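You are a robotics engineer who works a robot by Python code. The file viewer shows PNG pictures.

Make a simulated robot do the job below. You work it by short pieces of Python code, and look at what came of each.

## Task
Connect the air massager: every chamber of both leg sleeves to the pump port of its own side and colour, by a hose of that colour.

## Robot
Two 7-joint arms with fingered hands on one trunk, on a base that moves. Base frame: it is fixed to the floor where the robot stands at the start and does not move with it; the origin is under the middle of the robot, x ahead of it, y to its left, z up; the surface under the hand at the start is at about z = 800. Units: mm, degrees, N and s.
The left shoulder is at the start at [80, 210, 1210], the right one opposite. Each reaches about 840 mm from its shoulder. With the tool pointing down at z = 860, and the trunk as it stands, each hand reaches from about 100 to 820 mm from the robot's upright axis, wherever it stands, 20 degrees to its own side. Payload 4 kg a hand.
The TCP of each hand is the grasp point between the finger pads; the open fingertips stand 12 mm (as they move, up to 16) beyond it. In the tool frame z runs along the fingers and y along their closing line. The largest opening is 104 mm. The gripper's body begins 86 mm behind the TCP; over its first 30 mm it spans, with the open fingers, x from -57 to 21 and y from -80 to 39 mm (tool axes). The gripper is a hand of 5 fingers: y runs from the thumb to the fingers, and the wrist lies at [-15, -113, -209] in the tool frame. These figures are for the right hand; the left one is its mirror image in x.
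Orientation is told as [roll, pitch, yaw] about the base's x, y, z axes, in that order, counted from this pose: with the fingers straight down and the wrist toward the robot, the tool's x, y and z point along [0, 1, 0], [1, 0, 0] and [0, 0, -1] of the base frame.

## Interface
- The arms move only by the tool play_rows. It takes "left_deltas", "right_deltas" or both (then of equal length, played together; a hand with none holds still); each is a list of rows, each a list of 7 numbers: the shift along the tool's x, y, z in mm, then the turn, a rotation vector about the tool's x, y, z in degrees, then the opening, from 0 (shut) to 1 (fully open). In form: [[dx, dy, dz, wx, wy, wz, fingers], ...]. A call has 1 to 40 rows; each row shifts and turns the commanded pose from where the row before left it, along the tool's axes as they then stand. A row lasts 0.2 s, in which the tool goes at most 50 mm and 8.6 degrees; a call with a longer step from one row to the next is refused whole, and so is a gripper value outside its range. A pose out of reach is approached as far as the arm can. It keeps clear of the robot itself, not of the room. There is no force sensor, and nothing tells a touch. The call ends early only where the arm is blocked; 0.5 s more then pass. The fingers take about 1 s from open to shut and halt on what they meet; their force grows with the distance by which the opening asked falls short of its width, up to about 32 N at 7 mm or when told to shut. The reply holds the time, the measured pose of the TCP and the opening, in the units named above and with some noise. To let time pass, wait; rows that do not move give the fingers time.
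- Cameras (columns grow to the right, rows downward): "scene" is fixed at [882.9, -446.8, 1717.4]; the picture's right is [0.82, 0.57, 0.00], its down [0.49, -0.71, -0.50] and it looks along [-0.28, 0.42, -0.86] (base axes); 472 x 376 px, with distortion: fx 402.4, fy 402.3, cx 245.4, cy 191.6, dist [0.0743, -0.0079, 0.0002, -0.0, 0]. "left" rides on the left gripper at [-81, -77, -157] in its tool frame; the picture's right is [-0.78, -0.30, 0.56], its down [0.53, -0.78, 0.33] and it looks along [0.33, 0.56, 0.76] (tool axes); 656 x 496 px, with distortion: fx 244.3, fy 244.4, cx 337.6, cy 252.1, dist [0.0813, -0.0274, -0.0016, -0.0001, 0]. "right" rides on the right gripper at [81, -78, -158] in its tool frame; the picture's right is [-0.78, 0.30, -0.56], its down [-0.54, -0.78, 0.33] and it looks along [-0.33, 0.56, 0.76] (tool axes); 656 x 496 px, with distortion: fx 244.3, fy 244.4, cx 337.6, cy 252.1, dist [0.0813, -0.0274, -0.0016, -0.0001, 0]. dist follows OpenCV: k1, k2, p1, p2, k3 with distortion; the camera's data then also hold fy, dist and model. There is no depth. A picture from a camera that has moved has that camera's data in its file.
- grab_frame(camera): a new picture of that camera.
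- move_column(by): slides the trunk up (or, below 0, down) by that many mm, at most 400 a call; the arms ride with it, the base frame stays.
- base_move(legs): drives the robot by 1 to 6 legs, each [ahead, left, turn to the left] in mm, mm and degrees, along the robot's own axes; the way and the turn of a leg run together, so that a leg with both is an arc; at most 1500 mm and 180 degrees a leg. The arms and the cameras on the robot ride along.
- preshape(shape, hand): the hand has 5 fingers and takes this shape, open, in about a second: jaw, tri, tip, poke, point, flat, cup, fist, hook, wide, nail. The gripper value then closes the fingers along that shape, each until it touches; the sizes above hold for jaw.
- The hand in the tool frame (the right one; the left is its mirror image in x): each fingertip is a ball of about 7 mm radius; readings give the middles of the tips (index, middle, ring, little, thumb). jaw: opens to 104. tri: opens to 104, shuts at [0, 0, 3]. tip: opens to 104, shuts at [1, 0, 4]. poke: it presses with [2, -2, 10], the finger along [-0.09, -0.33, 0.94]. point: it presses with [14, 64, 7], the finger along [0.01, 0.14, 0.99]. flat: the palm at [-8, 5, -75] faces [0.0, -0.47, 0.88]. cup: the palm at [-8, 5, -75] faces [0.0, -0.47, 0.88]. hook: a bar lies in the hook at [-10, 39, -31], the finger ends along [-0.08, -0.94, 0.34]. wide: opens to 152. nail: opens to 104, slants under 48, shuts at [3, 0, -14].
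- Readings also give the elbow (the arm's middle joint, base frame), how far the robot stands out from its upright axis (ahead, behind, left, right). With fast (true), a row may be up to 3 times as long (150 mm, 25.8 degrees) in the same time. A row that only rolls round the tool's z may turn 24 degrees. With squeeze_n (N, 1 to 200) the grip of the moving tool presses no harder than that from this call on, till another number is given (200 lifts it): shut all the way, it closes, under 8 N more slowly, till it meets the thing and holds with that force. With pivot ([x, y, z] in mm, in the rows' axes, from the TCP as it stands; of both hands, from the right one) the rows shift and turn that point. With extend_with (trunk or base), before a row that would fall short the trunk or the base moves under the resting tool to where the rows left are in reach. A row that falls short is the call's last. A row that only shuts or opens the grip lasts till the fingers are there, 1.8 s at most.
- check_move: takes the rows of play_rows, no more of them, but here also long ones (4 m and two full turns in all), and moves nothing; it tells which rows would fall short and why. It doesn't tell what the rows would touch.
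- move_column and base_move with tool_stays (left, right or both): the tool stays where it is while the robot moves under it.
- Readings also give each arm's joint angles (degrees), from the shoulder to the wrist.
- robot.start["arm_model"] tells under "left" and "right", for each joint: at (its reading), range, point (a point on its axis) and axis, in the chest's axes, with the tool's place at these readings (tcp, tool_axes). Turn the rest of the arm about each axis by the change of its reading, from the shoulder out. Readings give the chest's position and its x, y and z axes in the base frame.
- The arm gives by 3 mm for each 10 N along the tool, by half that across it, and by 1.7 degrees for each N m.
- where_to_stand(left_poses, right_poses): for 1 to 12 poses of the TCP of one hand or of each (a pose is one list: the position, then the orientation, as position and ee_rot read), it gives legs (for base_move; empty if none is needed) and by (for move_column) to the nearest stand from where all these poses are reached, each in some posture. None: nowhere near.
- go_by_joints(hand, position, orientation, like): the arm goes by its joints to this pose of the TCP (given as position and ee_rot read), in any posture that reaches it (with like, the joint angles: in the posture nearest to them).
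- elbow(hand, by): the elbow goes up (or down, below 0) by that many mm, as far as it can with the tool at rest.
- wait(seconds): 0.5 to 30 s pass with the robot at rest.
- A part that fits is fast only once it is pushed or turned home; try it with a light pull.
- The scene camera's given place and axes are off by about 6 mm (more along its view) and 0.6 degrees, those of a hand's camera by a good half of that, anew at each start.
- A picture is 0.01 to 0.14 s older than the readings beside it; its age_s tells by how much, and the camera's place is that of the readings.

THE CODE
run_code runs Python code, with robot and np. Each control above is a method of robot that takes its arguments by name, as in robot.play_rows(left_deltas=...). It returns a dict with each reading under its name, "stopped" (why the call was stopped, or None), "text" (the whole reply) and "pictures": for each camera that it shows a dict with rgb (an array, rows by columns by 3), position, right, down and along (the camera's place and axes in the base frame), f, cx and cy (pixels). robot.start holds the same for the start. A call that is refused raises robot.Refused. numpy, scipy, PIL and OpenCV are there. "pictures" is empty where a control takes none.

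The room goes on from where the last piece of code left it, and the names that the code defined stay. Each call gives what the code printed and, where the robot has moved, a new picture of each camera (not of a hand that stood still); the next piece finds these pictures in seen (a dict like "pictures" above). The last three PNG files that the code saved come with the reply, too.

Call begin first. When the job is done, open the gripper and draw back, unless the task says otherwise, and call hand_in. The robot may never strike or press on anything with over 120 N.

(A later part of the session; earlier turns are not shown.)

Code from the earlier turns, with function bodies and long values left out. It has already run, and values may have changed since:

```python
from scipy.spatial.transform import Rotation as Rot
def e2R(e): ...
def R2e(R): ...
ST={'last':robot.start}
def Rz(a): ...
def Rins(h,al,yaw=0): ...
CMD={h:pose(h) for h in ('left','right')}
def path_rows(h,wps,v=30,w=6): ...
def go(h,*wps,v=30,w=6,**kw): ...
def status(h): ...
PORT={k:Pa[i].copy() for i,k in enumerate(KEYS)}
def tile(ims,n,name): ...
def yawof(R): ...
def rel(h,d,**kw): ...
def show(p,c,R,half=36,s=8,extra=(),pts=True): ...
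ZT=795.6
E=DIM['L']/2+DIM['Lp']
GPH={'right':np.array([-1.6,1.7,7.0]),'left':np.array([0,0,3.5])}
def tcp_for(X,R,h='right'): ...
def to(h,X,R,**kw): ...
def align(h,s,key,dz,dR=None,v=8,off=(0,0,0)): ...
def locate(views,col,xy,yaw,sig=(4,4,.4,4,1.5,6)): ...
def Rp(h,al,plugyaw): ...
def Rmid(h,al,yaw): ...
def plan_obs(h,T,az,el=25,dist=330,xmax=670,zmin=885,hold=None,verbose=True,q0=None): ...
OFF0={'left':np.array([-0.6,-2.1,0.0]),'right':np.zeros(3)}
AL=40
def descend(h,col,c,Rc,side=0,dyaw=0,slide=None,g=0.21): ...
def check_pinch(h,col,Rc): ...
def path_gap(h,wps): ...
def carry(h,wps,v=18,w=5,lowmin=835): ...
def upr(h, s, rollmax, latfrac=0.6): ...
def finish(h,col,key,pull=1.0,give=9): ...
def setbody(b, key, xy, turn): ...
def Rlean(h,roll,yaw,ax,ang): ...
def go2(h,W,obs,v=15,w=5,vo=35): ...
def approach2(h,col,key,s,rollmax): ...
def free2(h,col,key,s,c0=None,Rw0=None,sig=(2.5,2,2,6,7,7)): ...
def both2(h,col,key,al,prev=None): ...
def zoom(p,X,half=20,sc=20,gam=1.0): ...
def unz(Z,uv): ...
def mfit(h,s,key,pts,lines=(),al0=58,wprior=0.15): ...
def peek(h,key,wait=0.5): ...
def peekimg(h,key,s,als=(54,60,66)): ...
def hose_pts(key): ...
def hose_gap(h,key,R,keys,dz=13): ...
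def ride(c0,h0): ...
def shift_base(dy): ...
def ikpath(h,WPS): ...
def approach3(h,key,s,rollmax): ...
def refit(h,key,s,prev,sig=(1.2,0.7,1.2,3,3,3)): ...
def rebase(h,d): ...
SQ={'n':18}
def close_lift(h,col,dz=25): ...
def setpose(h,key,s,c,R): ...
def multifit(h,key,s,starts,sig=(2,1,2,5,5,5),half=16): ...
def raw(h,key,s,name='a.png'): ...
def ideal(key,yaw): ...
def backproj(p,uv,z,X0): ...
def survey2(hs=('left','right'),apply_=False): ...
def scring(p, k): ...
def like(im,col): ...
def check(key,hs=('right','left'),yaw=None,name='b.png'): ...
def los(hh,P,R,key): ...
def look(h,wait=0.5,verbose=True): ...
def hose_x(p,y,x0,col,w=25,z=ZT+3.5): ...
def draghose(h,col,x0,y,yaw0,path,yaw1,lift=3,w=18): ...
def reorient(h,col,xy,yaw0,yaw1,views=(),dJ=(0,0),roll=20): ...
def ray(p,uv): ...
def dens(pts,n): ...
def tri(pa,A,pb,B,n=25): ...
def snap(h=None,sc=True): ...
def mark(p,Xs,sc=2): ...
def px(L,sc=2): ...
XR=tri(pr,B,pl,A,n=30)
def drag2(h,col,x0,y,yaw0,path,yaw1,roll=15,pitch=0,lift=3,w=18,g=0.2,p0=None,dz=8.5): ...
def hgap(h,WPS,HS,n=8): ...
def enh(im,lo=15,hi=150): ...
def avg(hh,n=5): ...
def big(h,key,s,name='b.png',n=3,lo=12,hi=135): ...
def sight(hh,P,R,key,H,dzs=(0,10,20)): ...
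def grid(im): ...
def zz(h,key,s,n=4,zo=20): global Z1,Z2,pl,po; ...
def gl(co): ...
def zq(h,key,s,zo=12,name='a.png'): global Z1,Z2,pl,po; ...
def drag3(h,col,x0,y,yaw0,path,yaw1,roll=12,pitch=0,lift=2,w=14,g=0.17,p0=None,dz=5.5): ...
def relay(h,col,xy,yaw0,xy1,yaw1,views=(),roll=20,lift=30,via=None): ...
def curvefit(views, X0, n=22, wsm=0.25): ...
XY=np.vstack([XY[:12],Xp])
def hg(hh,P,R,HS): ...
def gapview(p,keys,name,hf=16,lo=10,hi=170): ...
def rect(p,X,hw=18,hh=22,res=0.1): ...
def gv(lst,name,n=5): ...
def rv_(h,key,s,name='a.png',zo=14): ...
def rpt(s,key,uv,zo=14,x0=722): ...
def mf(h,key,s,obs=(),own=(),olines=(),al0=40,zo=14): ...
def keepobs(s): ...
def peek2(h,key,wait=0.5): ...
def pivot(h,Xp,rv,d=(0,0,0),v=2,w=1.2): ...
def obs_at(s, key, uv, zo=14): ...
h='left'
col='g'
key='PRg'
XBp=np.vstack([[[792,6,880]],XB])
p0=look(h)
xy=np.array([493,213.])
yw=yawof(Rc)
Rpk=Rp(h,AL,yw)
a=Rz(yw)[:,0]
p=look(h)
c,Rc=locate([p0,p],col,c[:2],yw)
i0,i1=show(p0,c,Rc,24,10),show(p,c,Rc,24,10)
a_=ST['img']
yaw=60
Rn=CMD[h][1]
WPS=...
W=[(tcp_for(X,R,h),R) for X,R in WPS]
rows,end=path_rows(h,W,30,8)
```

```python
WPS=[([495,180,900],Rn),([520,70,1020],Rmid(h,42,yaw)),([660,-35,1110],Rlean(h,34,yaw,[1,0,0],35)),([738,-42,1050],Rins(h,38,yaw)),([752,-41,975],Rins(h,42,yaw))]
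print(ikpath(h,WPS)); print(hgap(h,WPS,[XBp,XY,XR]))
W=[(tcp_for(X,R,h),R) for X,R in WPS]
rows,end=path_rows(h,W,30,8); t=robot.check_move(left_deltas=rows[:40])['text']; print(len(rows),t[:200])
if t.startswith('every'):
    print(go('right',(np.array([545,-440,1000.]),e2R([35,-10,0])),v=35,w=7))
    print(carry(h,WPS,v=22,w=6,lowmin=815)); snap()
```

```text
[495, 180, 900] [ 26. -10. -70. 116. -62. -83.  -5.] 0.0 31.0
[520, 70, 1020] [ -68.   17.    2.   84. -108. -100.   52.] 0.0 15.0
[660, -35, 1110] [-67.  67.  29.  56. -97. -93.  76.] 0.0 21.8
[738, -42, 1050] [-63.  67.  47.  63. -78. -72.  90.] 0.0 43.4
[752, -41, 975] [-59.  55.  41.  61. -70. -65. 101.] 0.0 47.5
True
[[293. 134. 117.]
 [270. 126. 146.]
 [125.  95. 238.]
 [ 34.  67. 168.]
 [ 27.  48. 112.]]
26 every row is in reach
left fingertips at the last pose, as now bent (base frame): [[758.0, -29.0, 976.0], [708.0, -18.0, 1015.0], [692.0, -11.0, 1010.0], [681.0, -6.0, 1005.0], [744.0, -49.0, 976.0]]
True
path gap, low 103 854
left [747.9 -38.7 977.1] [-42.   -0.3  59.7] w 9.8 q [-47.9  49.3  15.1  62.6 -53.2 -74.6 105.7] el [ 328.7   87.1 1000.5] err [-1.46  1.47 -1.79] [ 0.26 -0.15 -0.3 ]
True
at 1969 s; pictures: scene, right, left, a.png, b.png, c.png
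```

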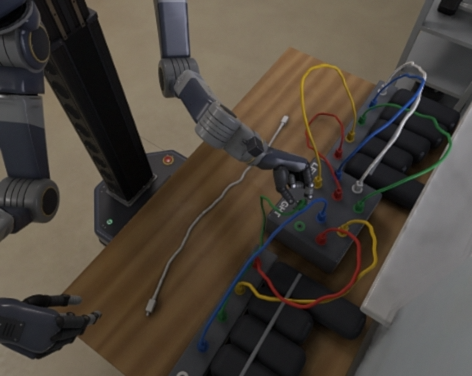

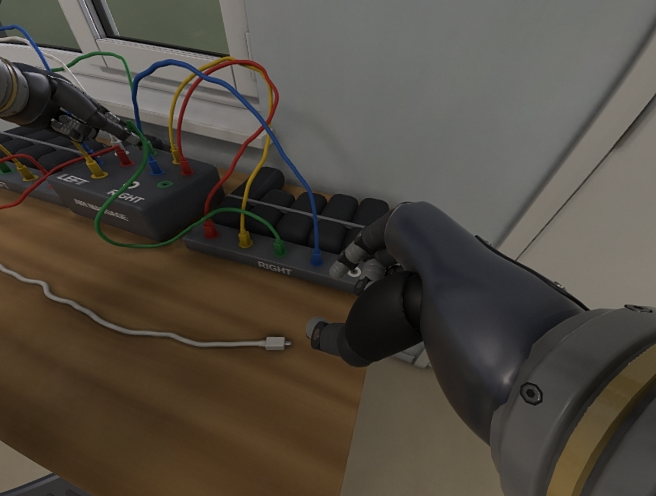

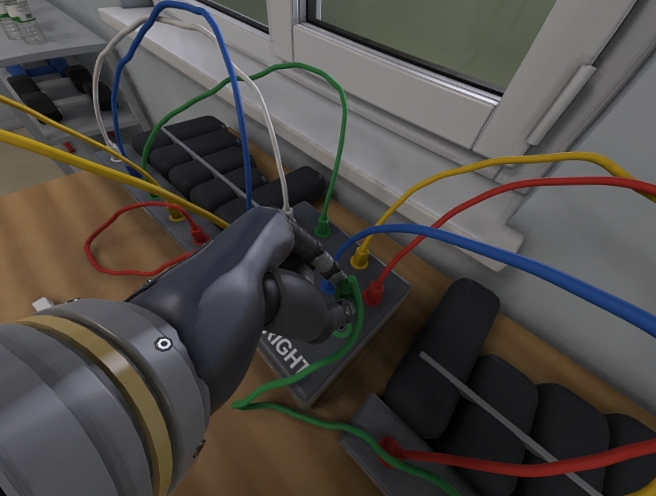

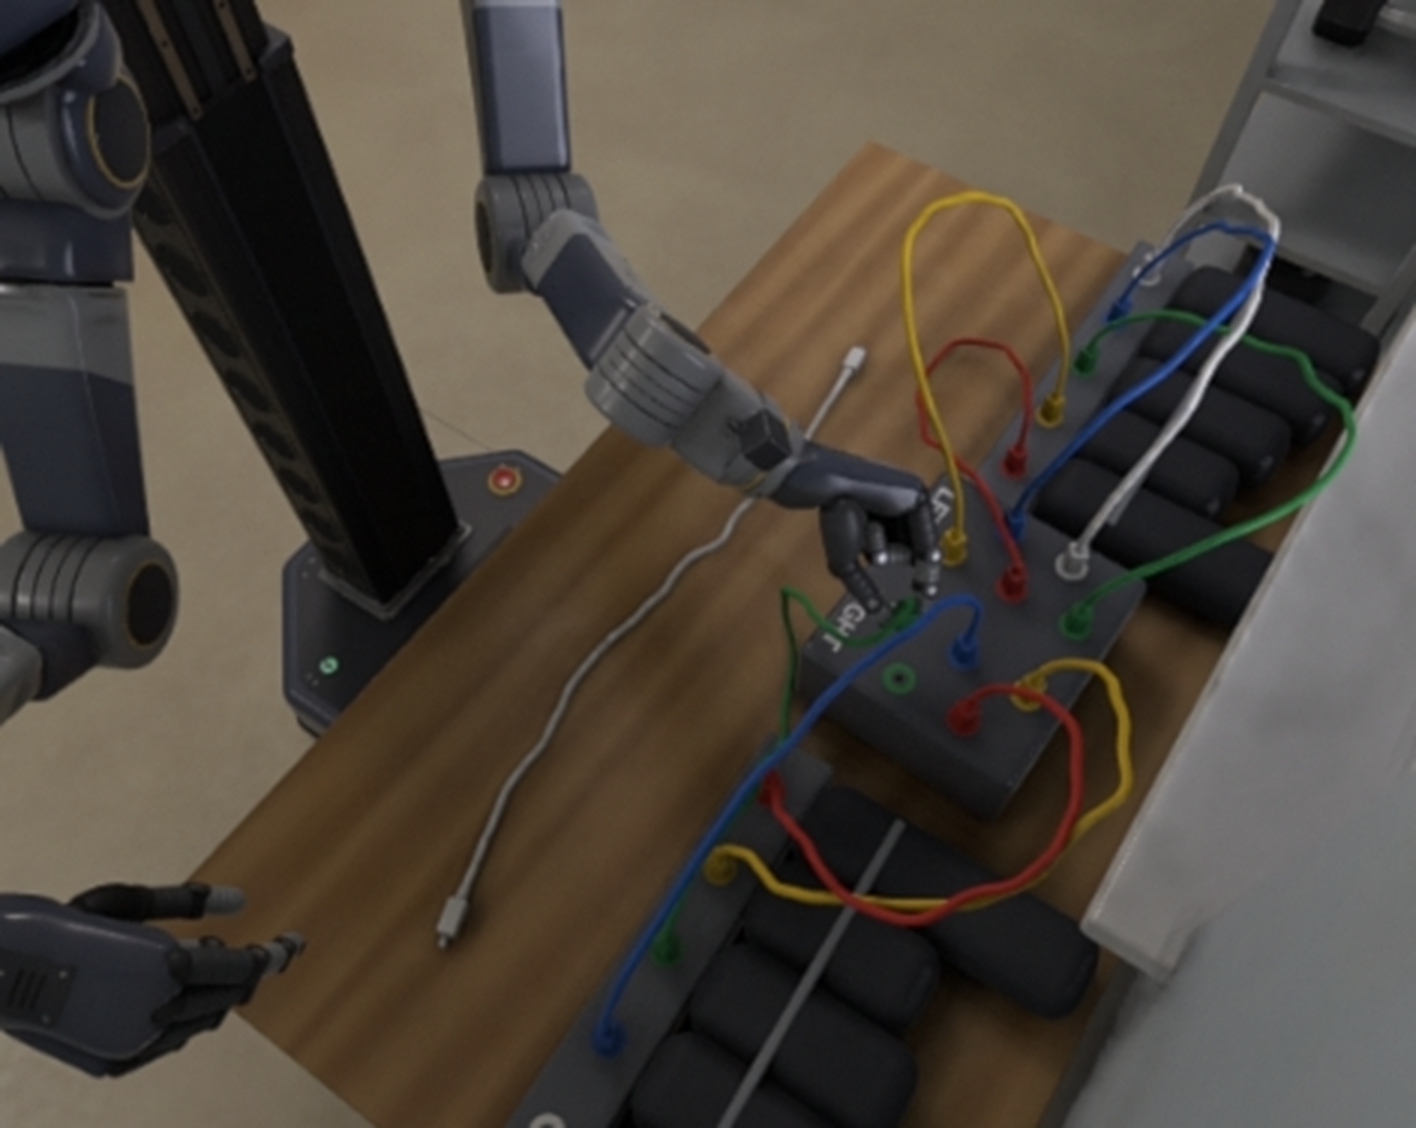

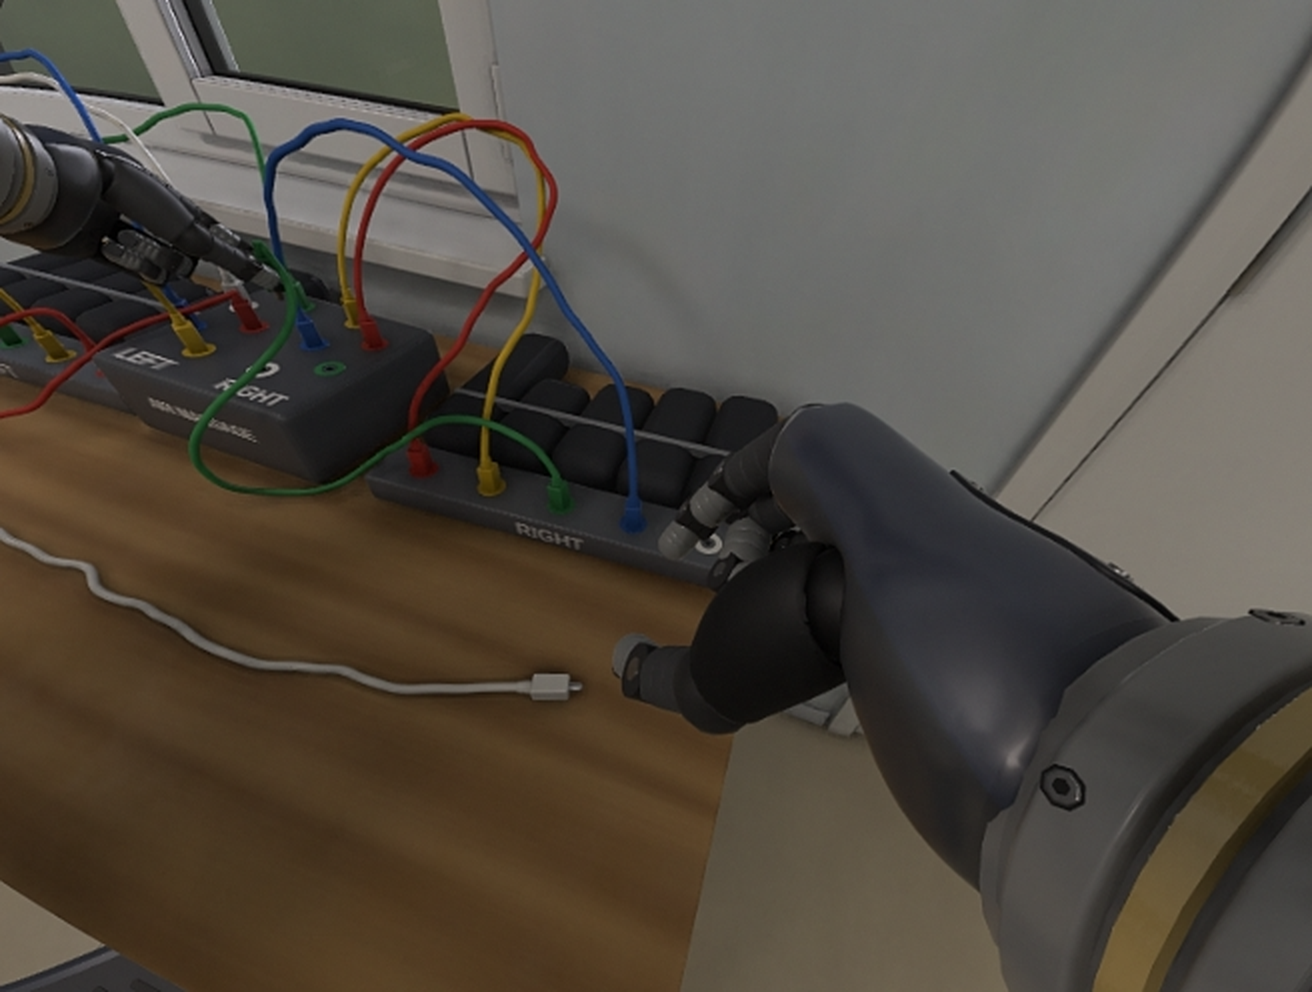

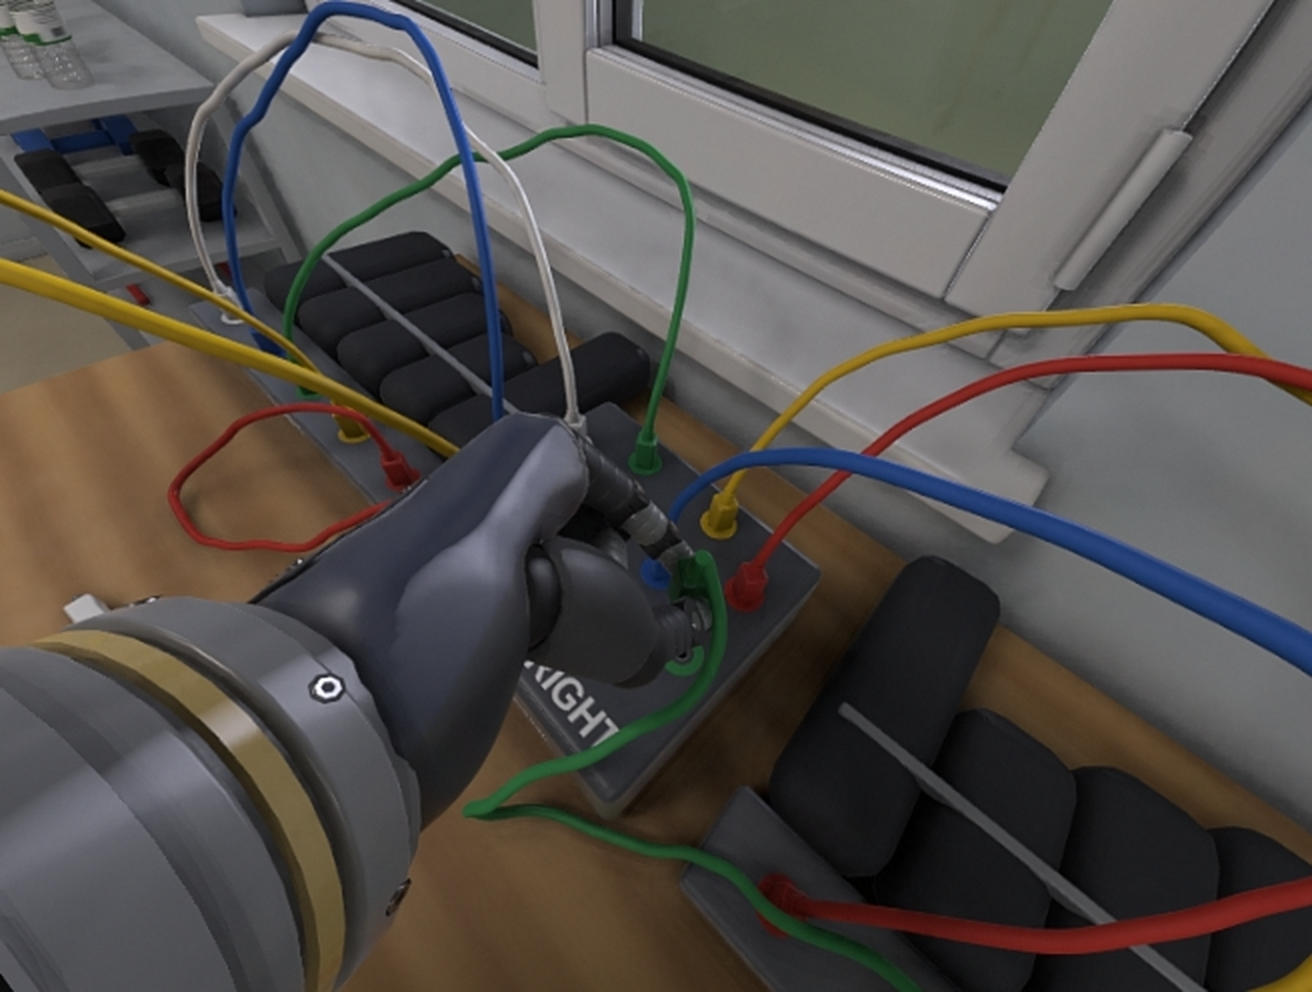

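```python
pL=seen['left']; pLc=look('left',wait=0,verbose=False); pRc=look('right',wait=0,verbose=False)
A_=np.array([(703,560),(718,610),(712,670),(685,705),(630,735),(590,760),(530,775),(475,810),(520,812),(580,825),(640,847),(700,855),(745,885),(790,925),(850,950),(910,990)])/2-0.25
B_=np.array([(262,245),(285,275),(292,315),(270,350),(235,385),(200,430),(197,460),(225,487),(280,492),(330,486),(380,455),(425,425),(480,421),(530,443),(555,478)])/2-0.25
X0=[(752,-41,998),(755,-62,975),(735,-70,935),(700,-55,905),(660,-30,880),(635,-25,850),(645,-60,830),(680,-120,845),(705,-180,885),(718,-240,895),(723,-290,858)]
XG2=curvefit([(pLc,A_),(pRc,B_)],X0,n=22); print(XG2.round(),np.linalg.norm(np.diff(XG2,axis=0),axis=1).sum())
Rh=Rins(h,42,yaw); Ph=tcp_for(PORT[key]+[-1,0,42],Rh,h)
XGl=XG2.copy(); XGl[:8,2]-=np.linspace(55,0,8)
XS=np.array([[719,-151,850],[727,-160,900],[760,-185,960],[800,-200,1020]])
for az in (-112,-122,-135,-150):
  for q0 in ([23,5,-8,107,-46,-60,-10],[18,34,-53,85,77,-49,-105]):
    Po,Ro=plan_obs('right',PORT[key]+[0,0,15],az,18,320,680,925,hold=(Ph,Rh),q0=q0); print('   ',hg('right',Po,Ro,[XG2,XBp,XS]),sight('right',Po,Ro,key,XGl),sight('right',Po,Ro,key,XS))
```

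```text
[[ 752.  -41.  998.]
 [ 751.  -52.  978.]
 [ 744.  -61.  960.]
 [ 730.  -64.  945.]
 [ 713.  -57.  930.]
 [ 693.  -48.  916.]
 [ 673.  -33.  901.]
 [ 651.  -25.  884.]
 [ 644.  -14.  865.]
 [ 643.   -7.  841.]
 [ 663.  -32.  817.]
 [ 680.  -62.  803.]
 [ 695.  -90.  817.]
 [ 709. -113.  835.]
 [ 710. -134.  854.]
 [ 713. -156.  872.]
 [ 722. -177.  885.]
 [ 723. -200.  894.]
 [ 725. -224.  899.]
 [ 727. -249.  895.]
 [ 727. -272.  879.]
 [ 723. -290.  858.]] 578.4539695827336
obs right [ 660. -286.  941.] [ 42.  25. -45.] q [ 12.  34.  24.  89.  15. -96.  37.] cost 15.2 dist 385 az -116 el 36 gap 131 low 922
    [66, 56, 125] [13.7, 9.5, 6.1] [55.4, 59.2, 63.0]
obs right [ 590. -172.  941.] [-46.  15. 159.] q [  54.   58.  -64.   74.   99. -104. -161.] cost 6.0 dist 371 az -120 el 18 gap 57 low 925
    [116, 119, 117] [22.9, 16.2, 10.1] [37.6, 40.9, 44.2]
obs right [ 655. -329.  942.] [  1. -23.  11.] q [ 31.  24.   6.  95.  40. -75. -43.] cost 11.1 dist 381 az -136 el 25 gap 147 low 923
    [89, 50, 155] [11.4, 5.1, 0.6] [69.9, 73.0, 76.2]
obs right [ 585. -171.  940.] [-46.  18. 159.] q [  55.   56.  -63.   78.   96. -104. -161.] cost 4.2 dist 373 az -121 el 18 gap 58 low 923
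    [120, 130, 121] [22.5, 15.8, 9.5] [39.8, 43.0, 46.4]
obs right [ 657. -305.  945.] [ -9. -31.  13.] q [ 32.  14.  -1. 102.  40. -60. -47.] cost 4.4 dist 355 az -142 el 22 gap 118 low 924
    [80, 57, 134] [10.6, 4.0, 2.3] [77.2, 80.0, 82.9]
obs right [ 578. -149.  944.] [-45.  47. 155.] q [  66.   41.  -67.  108.   67.  -93. -161.] cost 5.5 dist 383 az -133 el 22 gap 58 low 921
    [134, 196, 134] [14.8, 8.3, 2.3] [62.8, 65.9, 69.2]
obs right [ 656. -260.  945.] [-23. -31.  21.] q [ 28.   7.  -8. 109.  27. -49. -46.] cost 1.5 dist 321 az -152 el 20 gap 76 low 925
    [66, 73, 98] [7.9, 1.5, 5.5] [89.2, 91.6, 94.1]
obs right [ 576. -140.  945.] [-40.  63. 157.] q [  72.   33.  -78.  119.   46.  -86. -161.] cost 9.7 dist 389 az -139 el 22 gap 57 low 920
    [130, 200, 141] [11.4, 4.7, 1.4] [73.6, 76.5, 79.6]
at 1969 s; pictures: none, as the robot has not moved
```

```python
Po,Ro=plan_obs('right',PORT[key]+[0,0,15],-154,18,325,680,925,hold=(Ph,Rh),q0=[28,7,-8,109,27,-49,-46]); print(hg('right',Po,Ro,[XG2,XBp,XS]))
WR=[(Po+[-40,-60,30],Ro),(Po,Ro)]; print(path_gap('right',WR))
print(go2(h,[(Ph,Rh)],WR,v=10)); status('left'); status('right')
s=peek(h,key); s['po0']=s['po']; rv_(h,key,s,zo=22)
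```

```text
obs right [ 657. -216.  947.] [-13. -40.  23.] q [ 29.   4.  -8. 106.  49. -45. -56.] cost 0.2 dist 326 az -154 el 19 gap 74 low 925
[66, 84, 72]
(91, 976)
True
left [758.8 -37.2 924.2] [-42.   -0.3  59.7] w 9.9 q [-46.2  46.9  14.7  55.9 -54.  -68.2 112.1] el [326.1 100.2 992.2] err [ 0.27  0.73 -2.11] [ 0.26 -0.15 -0.3 ]
right [ 657.7 -213.2  946.3] [-13.5 -40.4  23.8] w 32.6 q [ 33.8   3.5 -12.2 106.9  50.  -46.1 -56.9] el [ 185.3 -171.   908.6] err [ 0.58  3.26 -0.95] [ 0.03 -0.17  0.64]
pinch-port [-1.5   2.47 38.53] give [-1.01  4.06 -3.81] index [-0.2, 12.6, 4.4] thumb [1.5, -10.0, 2.2] e [-42.28  -0.18  59.41]
obs right dir [ 0.42 -0.91  0.  ] el 17 (14.3 px/mm)
at 1973 s; pictures: scene, right, left, a.png
```

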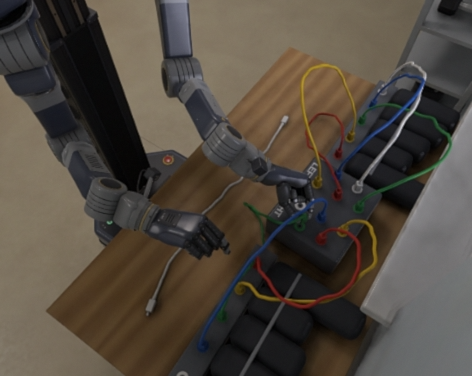

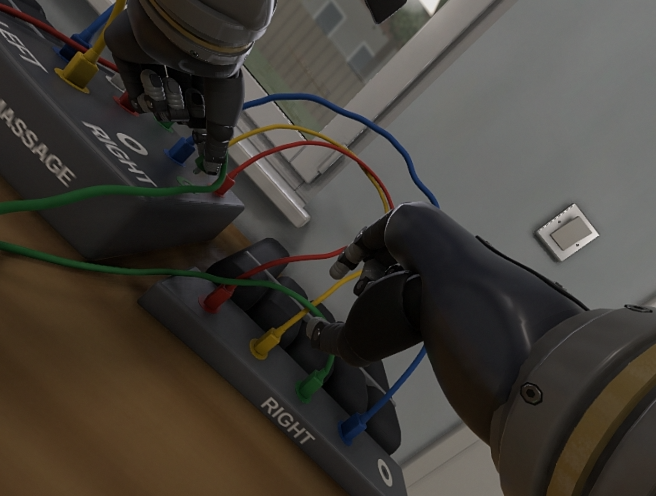

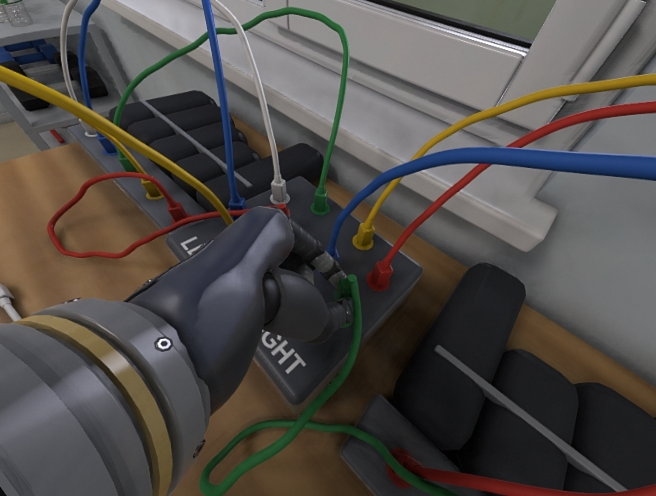

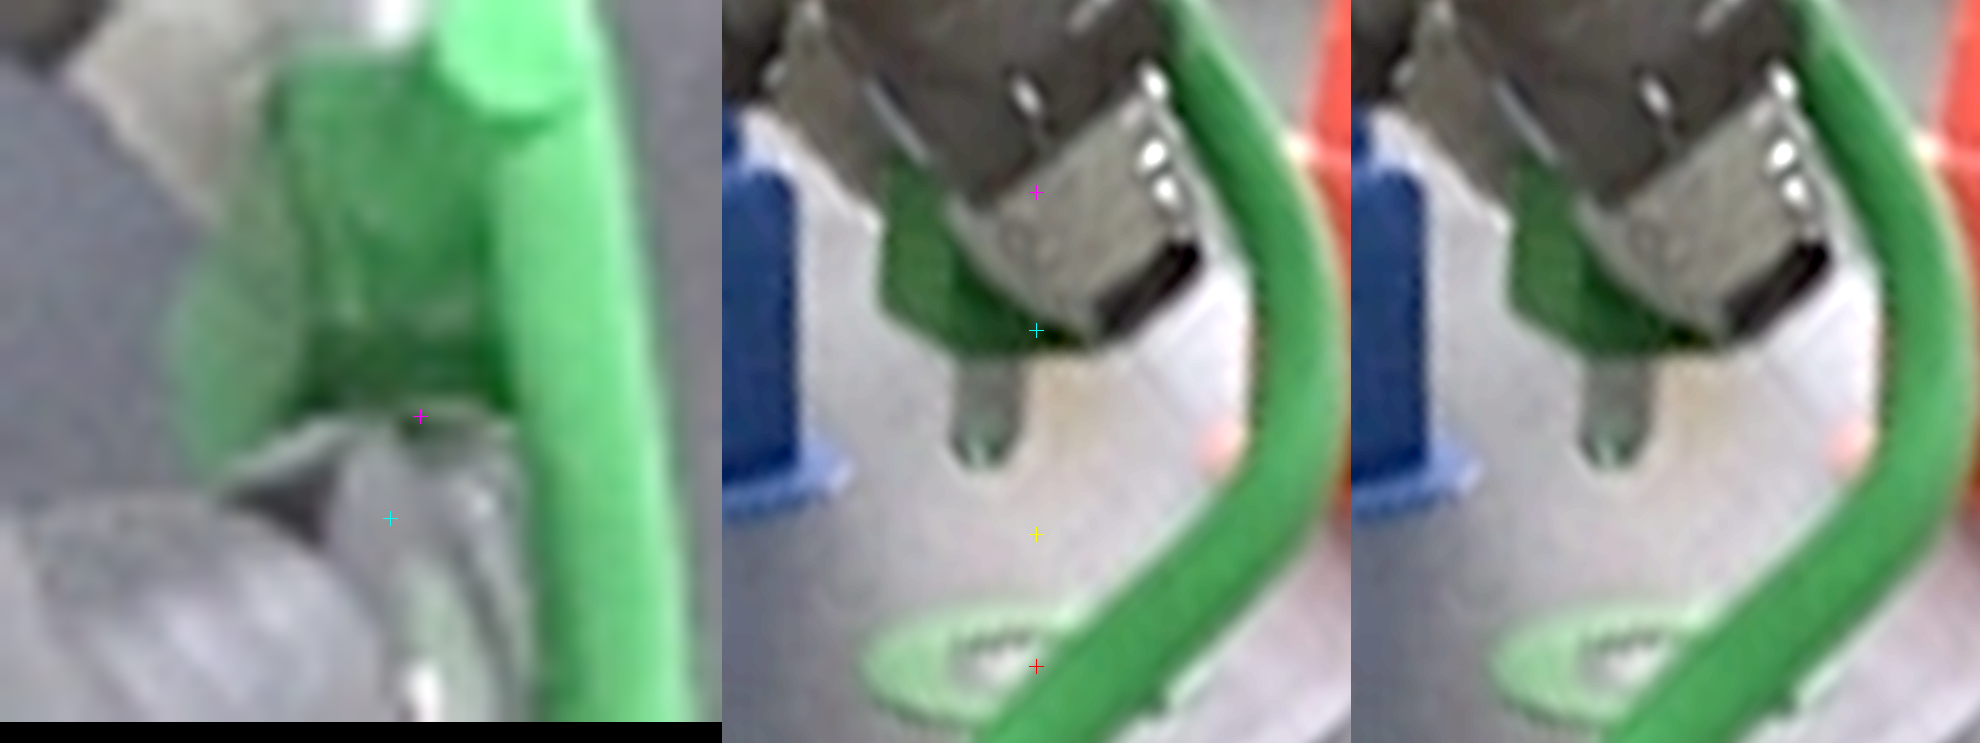

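```python
s=mf(h,key,s,obs=[((22.5,0,0),(982,465)),((12.5,-6,-6),(952,357)),((12.5,6,-6),(880,305)),((12.5,-6,6),(1100,348))],own=[((-12.5,6,-6),(280,70)),((-12.5,-6,-6),(312,338)),((12.5,6,-6),(172,315))],olines=[((12.5,6,-6),(-12.5,6,-6),(886,170))],al0=44,zo=22)
keepobs(s); print(s['po']['pnp'],s['p']['pnp'])
rv_(h,key,s,zo=22)
```

```text
manual fit: centre [ 1.44  3.53 36.78] axis [ 0.01  0.07 -1.  ] tip [ 1.77  5.17 14.14] in hand [0.3  3.   7.34] [43.68  3.81] res [ 0.4 -0.7 -1.3 -0.4 -0.4 -0.1  0.3  0.  -0.1  0.3  0.4 -0.1  2.3  0.9  0.3]
True True
obs right dir [ 0.42 -0.91  0.  ] el 17 (14.3 px/mm)
at 1973 s; pictures: a.png
```

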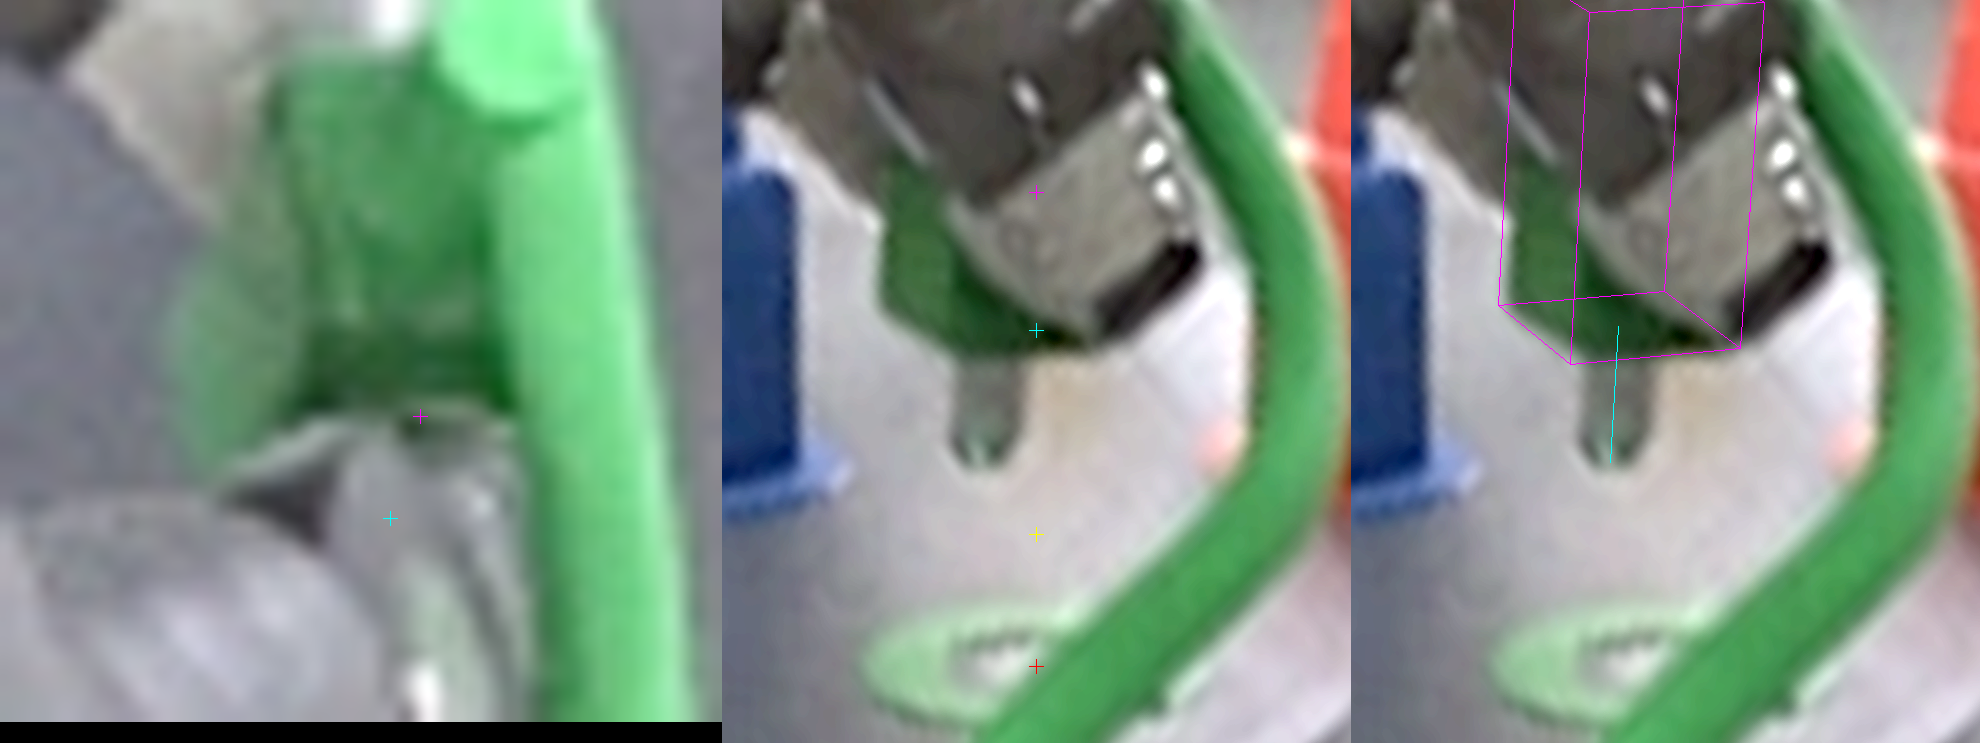

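```python
dR=upr(h,s,50,latfrac=0.7); print(np.degrees(Rot.from_matrix(dR).as_rotvec()))
align(h,s,key,3.0,dR); s0=s; s=peek2(h,key)
s['cw'],s['Rw']=s['P']+s['Rt']@s0['ct'],s['Rt']@s0['Rpt']; print('pred tip',s['cw']+E*s['Rw'][:,0]-PORT[key]); rv_(h,key,s)
```

```text
[-3.1   0.22  0.  ]
pinch-port [-3.13 -1.64 27.9 ] give [-0.97  3.77 -3.4 ] index [-0.2, 12.6, 4.4] thumb [1.5, -10.0, 2.2] e [-43.5    2.32  59.32]
pred tip [ 0.04 -0.13  3.4 ]
obs right dir [ 0.42 -0.91  0.  ] el 18 (14.3 px/mm)
at 1974 s; pictures: scene, left, a.png
```

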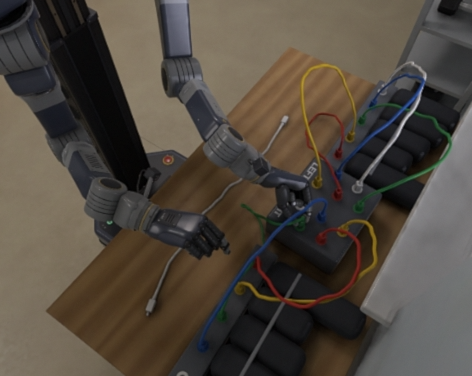

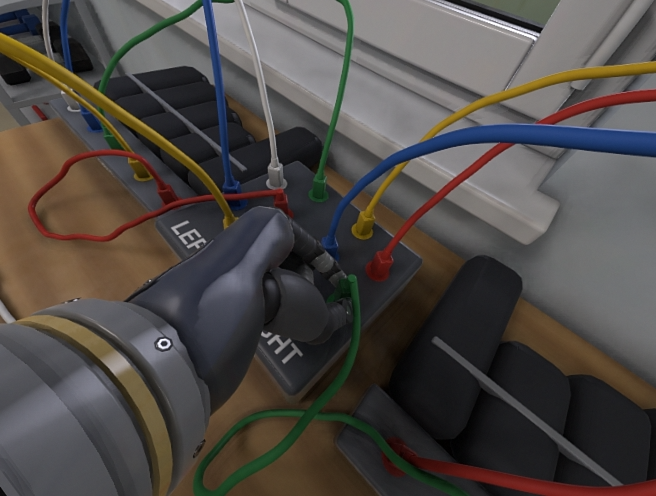

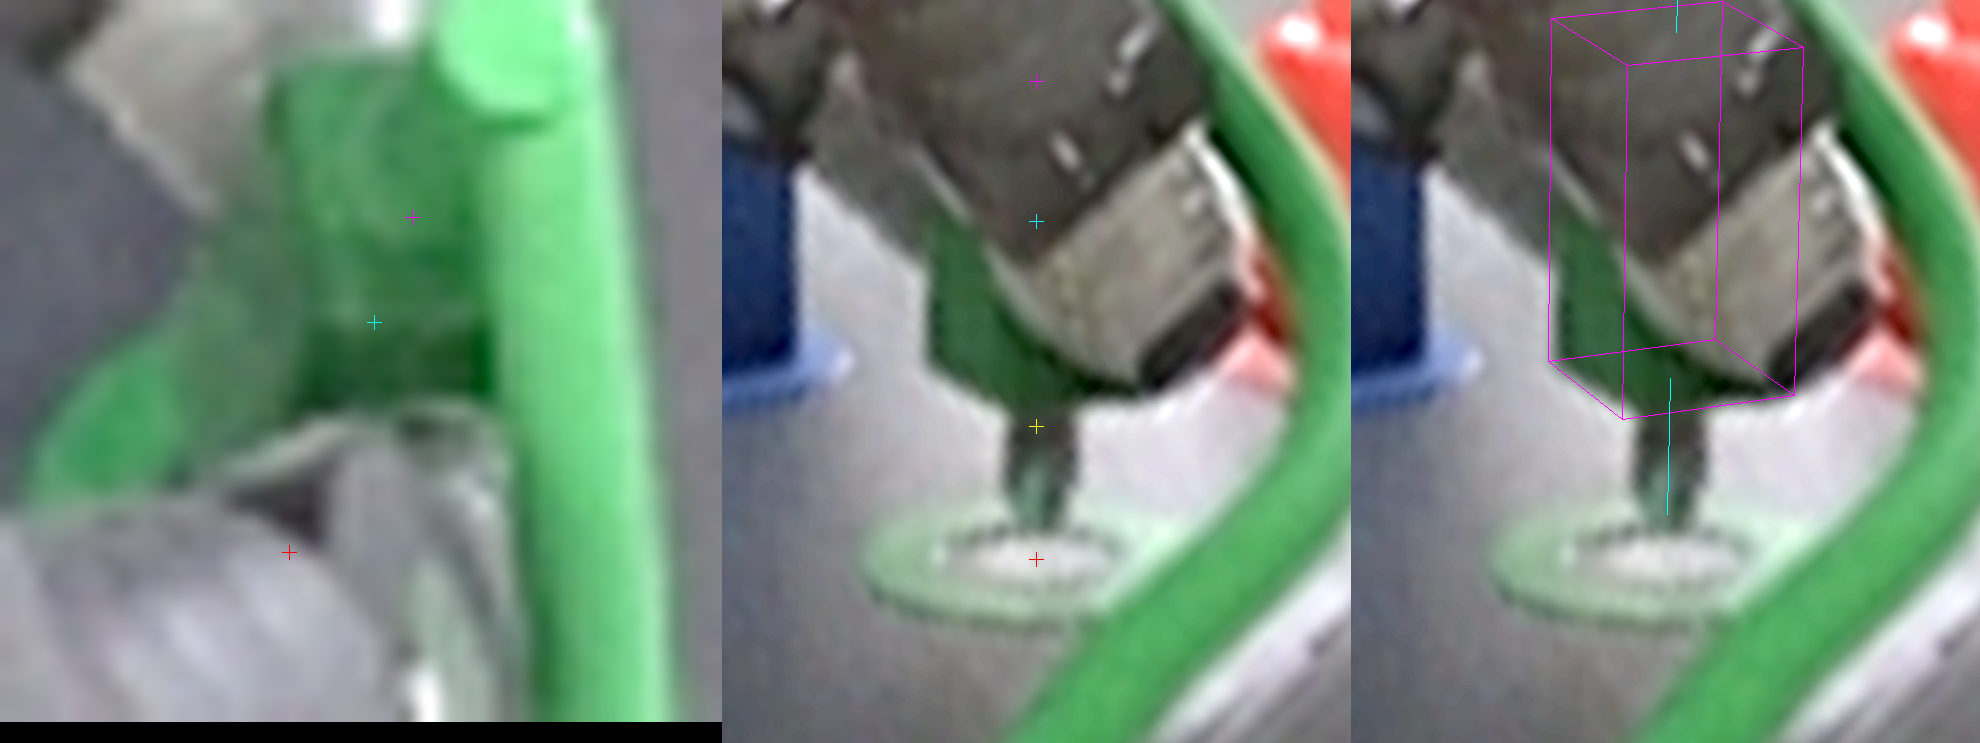

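```python
OFF0[h]=s['P']-CMD[h][0]
rel(h,[0,0.2,-6.5],v=2.5); s=peek2(h,key)
rel(h,[0,0,-4],v=2); s=peek2(h,key); rv_(h,key,s)
```

```text
pinch-port [-3.49 -0.94 22.49] give [-0.36  0.49  1.09] index [-0.2, 12.6, 4.4] thumb [0.9, -9.9, 3.4] e [-43.53   2.28  59.31]
pinch-port [-3.1  -1.36 19.93] give [0.02 0.08 2.51] index [-0.3, 12.5, 3.7] thumb [0.7, -8.8, 1.2] e [-43.76   2.18  59.3 ]
obs right dir [ 0.42 -0.91  0.  ] el 18 (14.3 px/mm)
at 1977 s; pictures: scene, left, a.png
```

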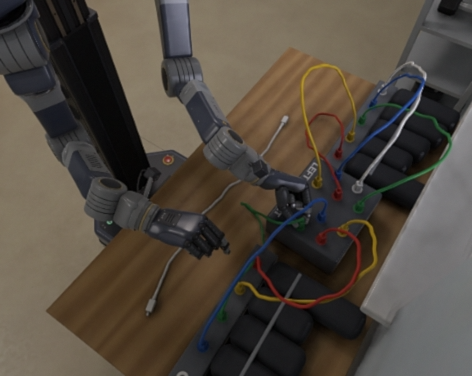

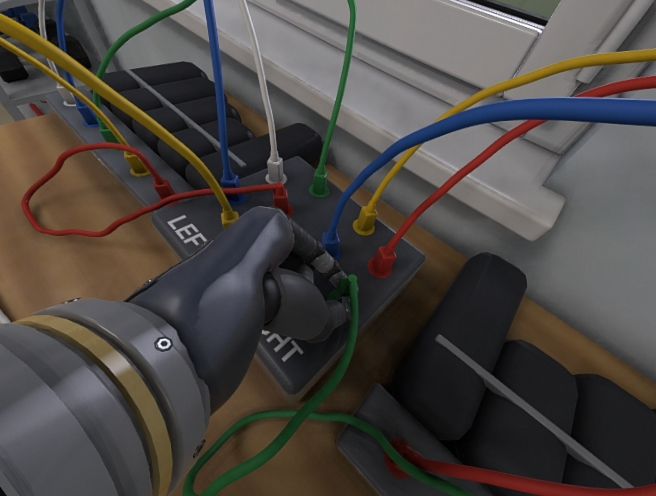

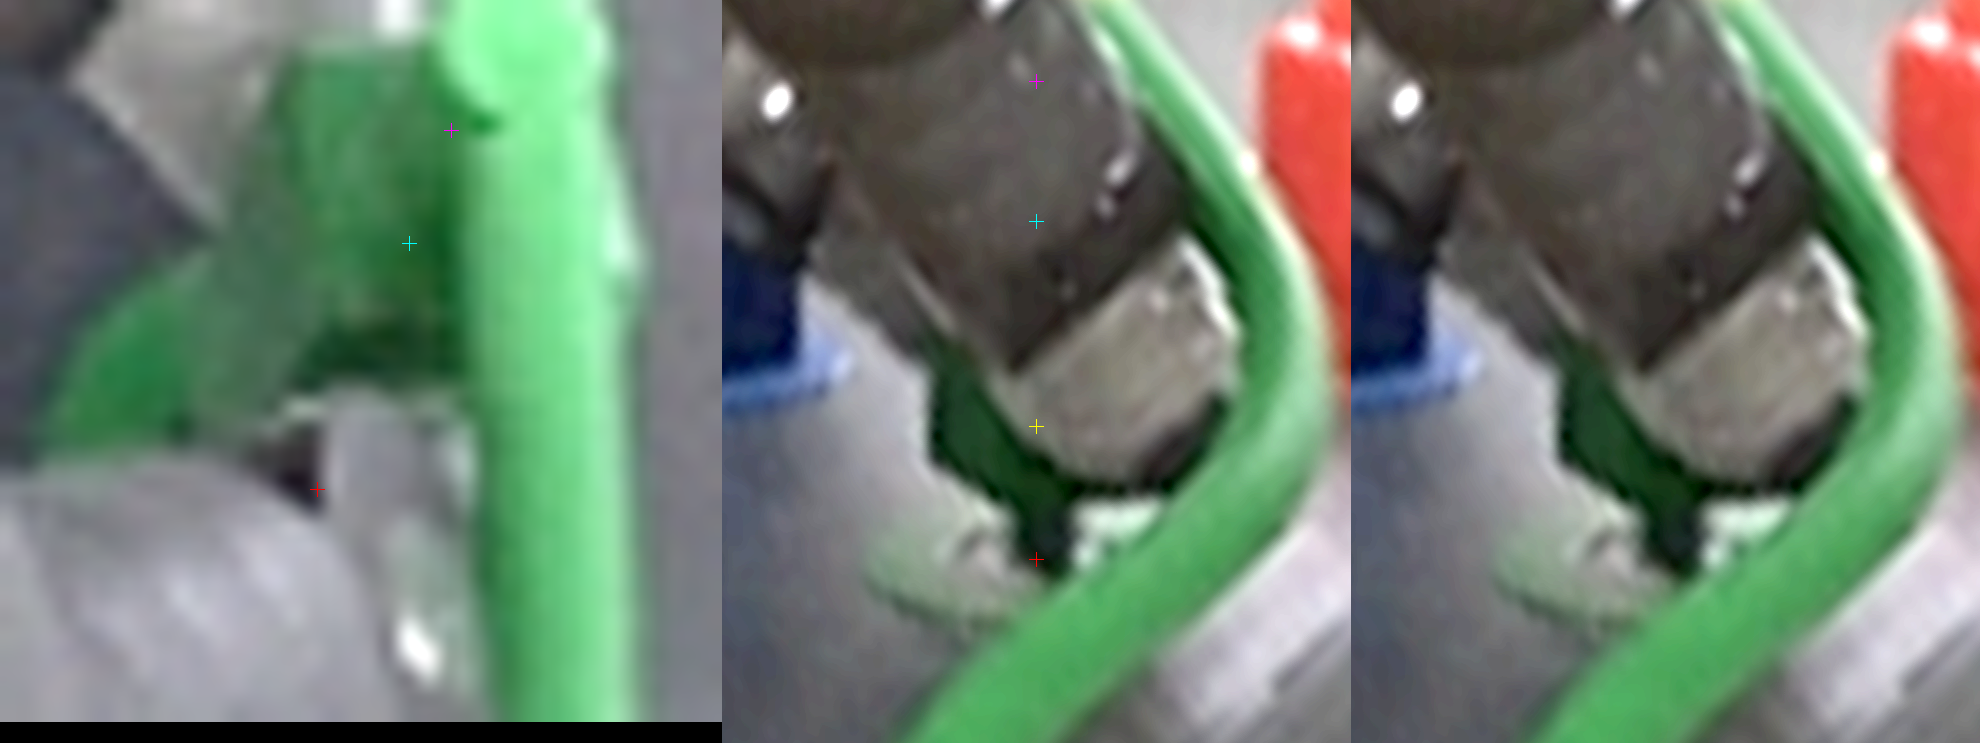

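```python
for dz in (-3,-3,-2.5):
    rel(h,[0,0,dz],v=2); s=peek2(h,key); z1=(s['P']+s['Rt']@GPH[h]-PORT[key])[2]
    if z1<15.5: break
rv_(h,key,s)
```

```text
pinch-port [-3.38 -0.59 18.76] give [-0.27  0.86  4.33] index [-0.3, 12.5, 3.7] thumb [0.7, -8.8, 1.2] e [-43.94   2.24  59.23]
pinch-port [-3.31 -0.58 17.57] give [-0.21  0.87  6.14] index [-0.3, 12.5, 3.7] thumb [0.7, -8.8, 1.2] e [-44.11   2.24  59.23]
pinch-port [-3.18 -0.99 13.93] give [-0.09  0.46  5.  ] index [-0.3, 12.5, 3.7] thumb [0.7, -8.8, 1.2] e [-44.06   2.14  59.26]
obs right dir [ 0.42 -0.91  0.  ] el 18 (14.3 px/mm)
at 1982 s; pictures: scene, left, a.png
```

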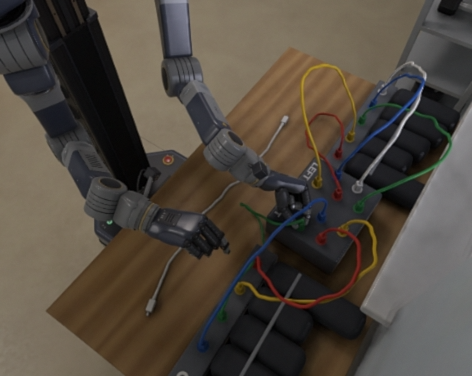

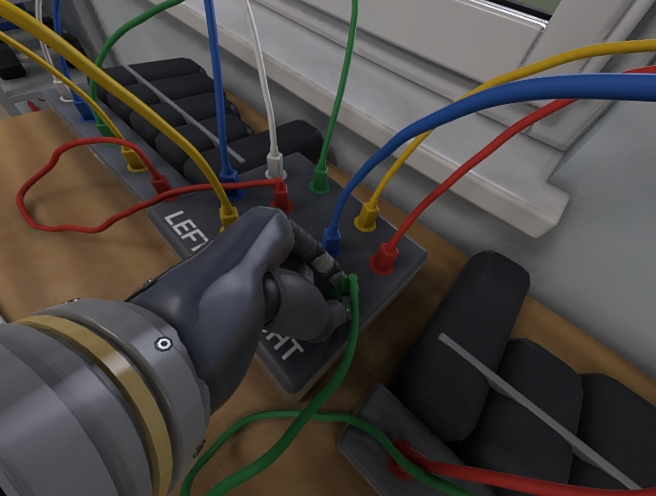

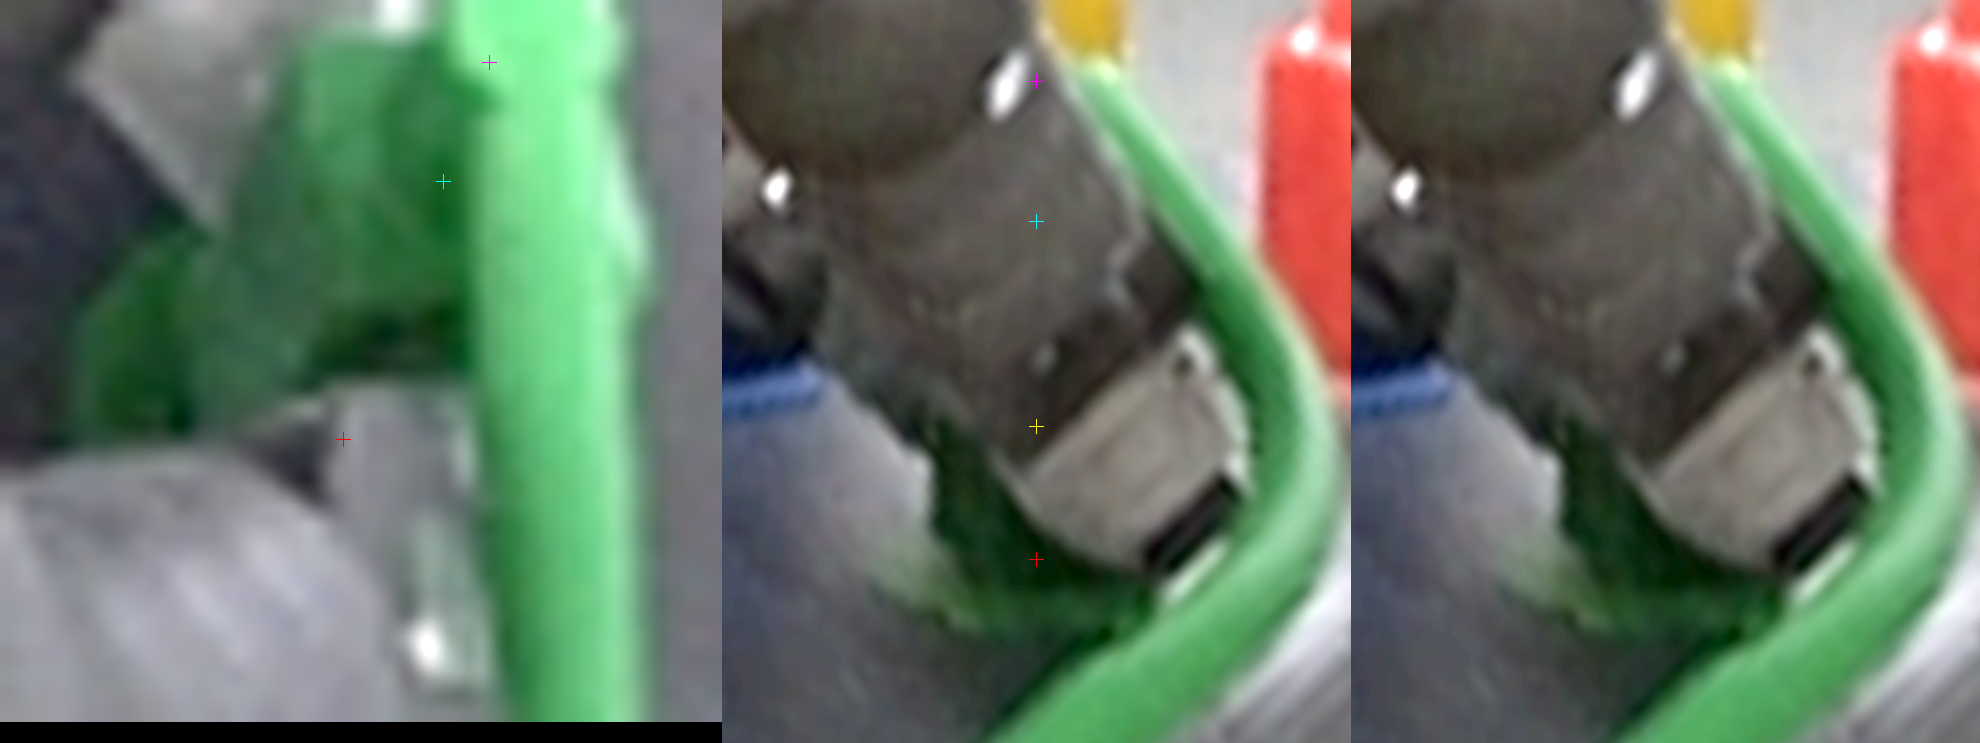

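```python
rel(h,[0,0,-3],v=2); s=peek2(h,key)
finish(h,col,key); status(h)
po=look('right',wait=0,verbose=False); gv([(po,'PRg'),(po,'PRb'),(po,'PRr'),(po,'PLy'),(po,'SRg')],'a.png')
```

```text
pinch-port [-3.55 -0.75 13.53] give [-0.47  0.7   7.6 ] index [-0.3, 12.5, 3.7] thumb [0.7, -8.8, 1.2] e [-44.21   2.11  59.21]
press 13.5/7.5  pull 14.8/-0.7  press 13.1/8.6 (pinch height/give)
pnp left PRw PLw~ PLg~ PLr~ PRy~ PRr~ PRb~ PRg~ SLy~ SRr~ shift [-1.72  0.74 -2.  ] rot [ 0.05  0.2  -0.05] rms 0.25
left true tcp [698.57  -1.9  953.2 ] [-43.35   2.19  59.48] off [ 0.41  1.34 -5.21]
pnp right SRw PLy~ PRr~ PRb~ PRw~ SRr~ SRy~ SRg~ SRb~ shift [-1.71  0.13 -2.83] rot [-0.05 -0.08 -0.04] rms 0.24
right true tcp [ 655.09 -211.58  944.27] [-13.3  -40.34  23.57] off [-2.04  4.88 -2.98]
PRg gap 0.2 centre [-0.22 -0.62] axis [ 0.01  0.03 -1.  ] score 0.52
left [698.8  -1.6 955.6] [-43.1   2.3  59.7] w 29.8 q [-51.4  36.8  17.8  80.1 -49.  -77.  103. ] el [284.6 120.9 958.8] err [ 0.63  1.64 -2.81] [ 0.56 -0.03 -0.28]
at 1994 s; pictures: scene, left, b.png, a.png
```

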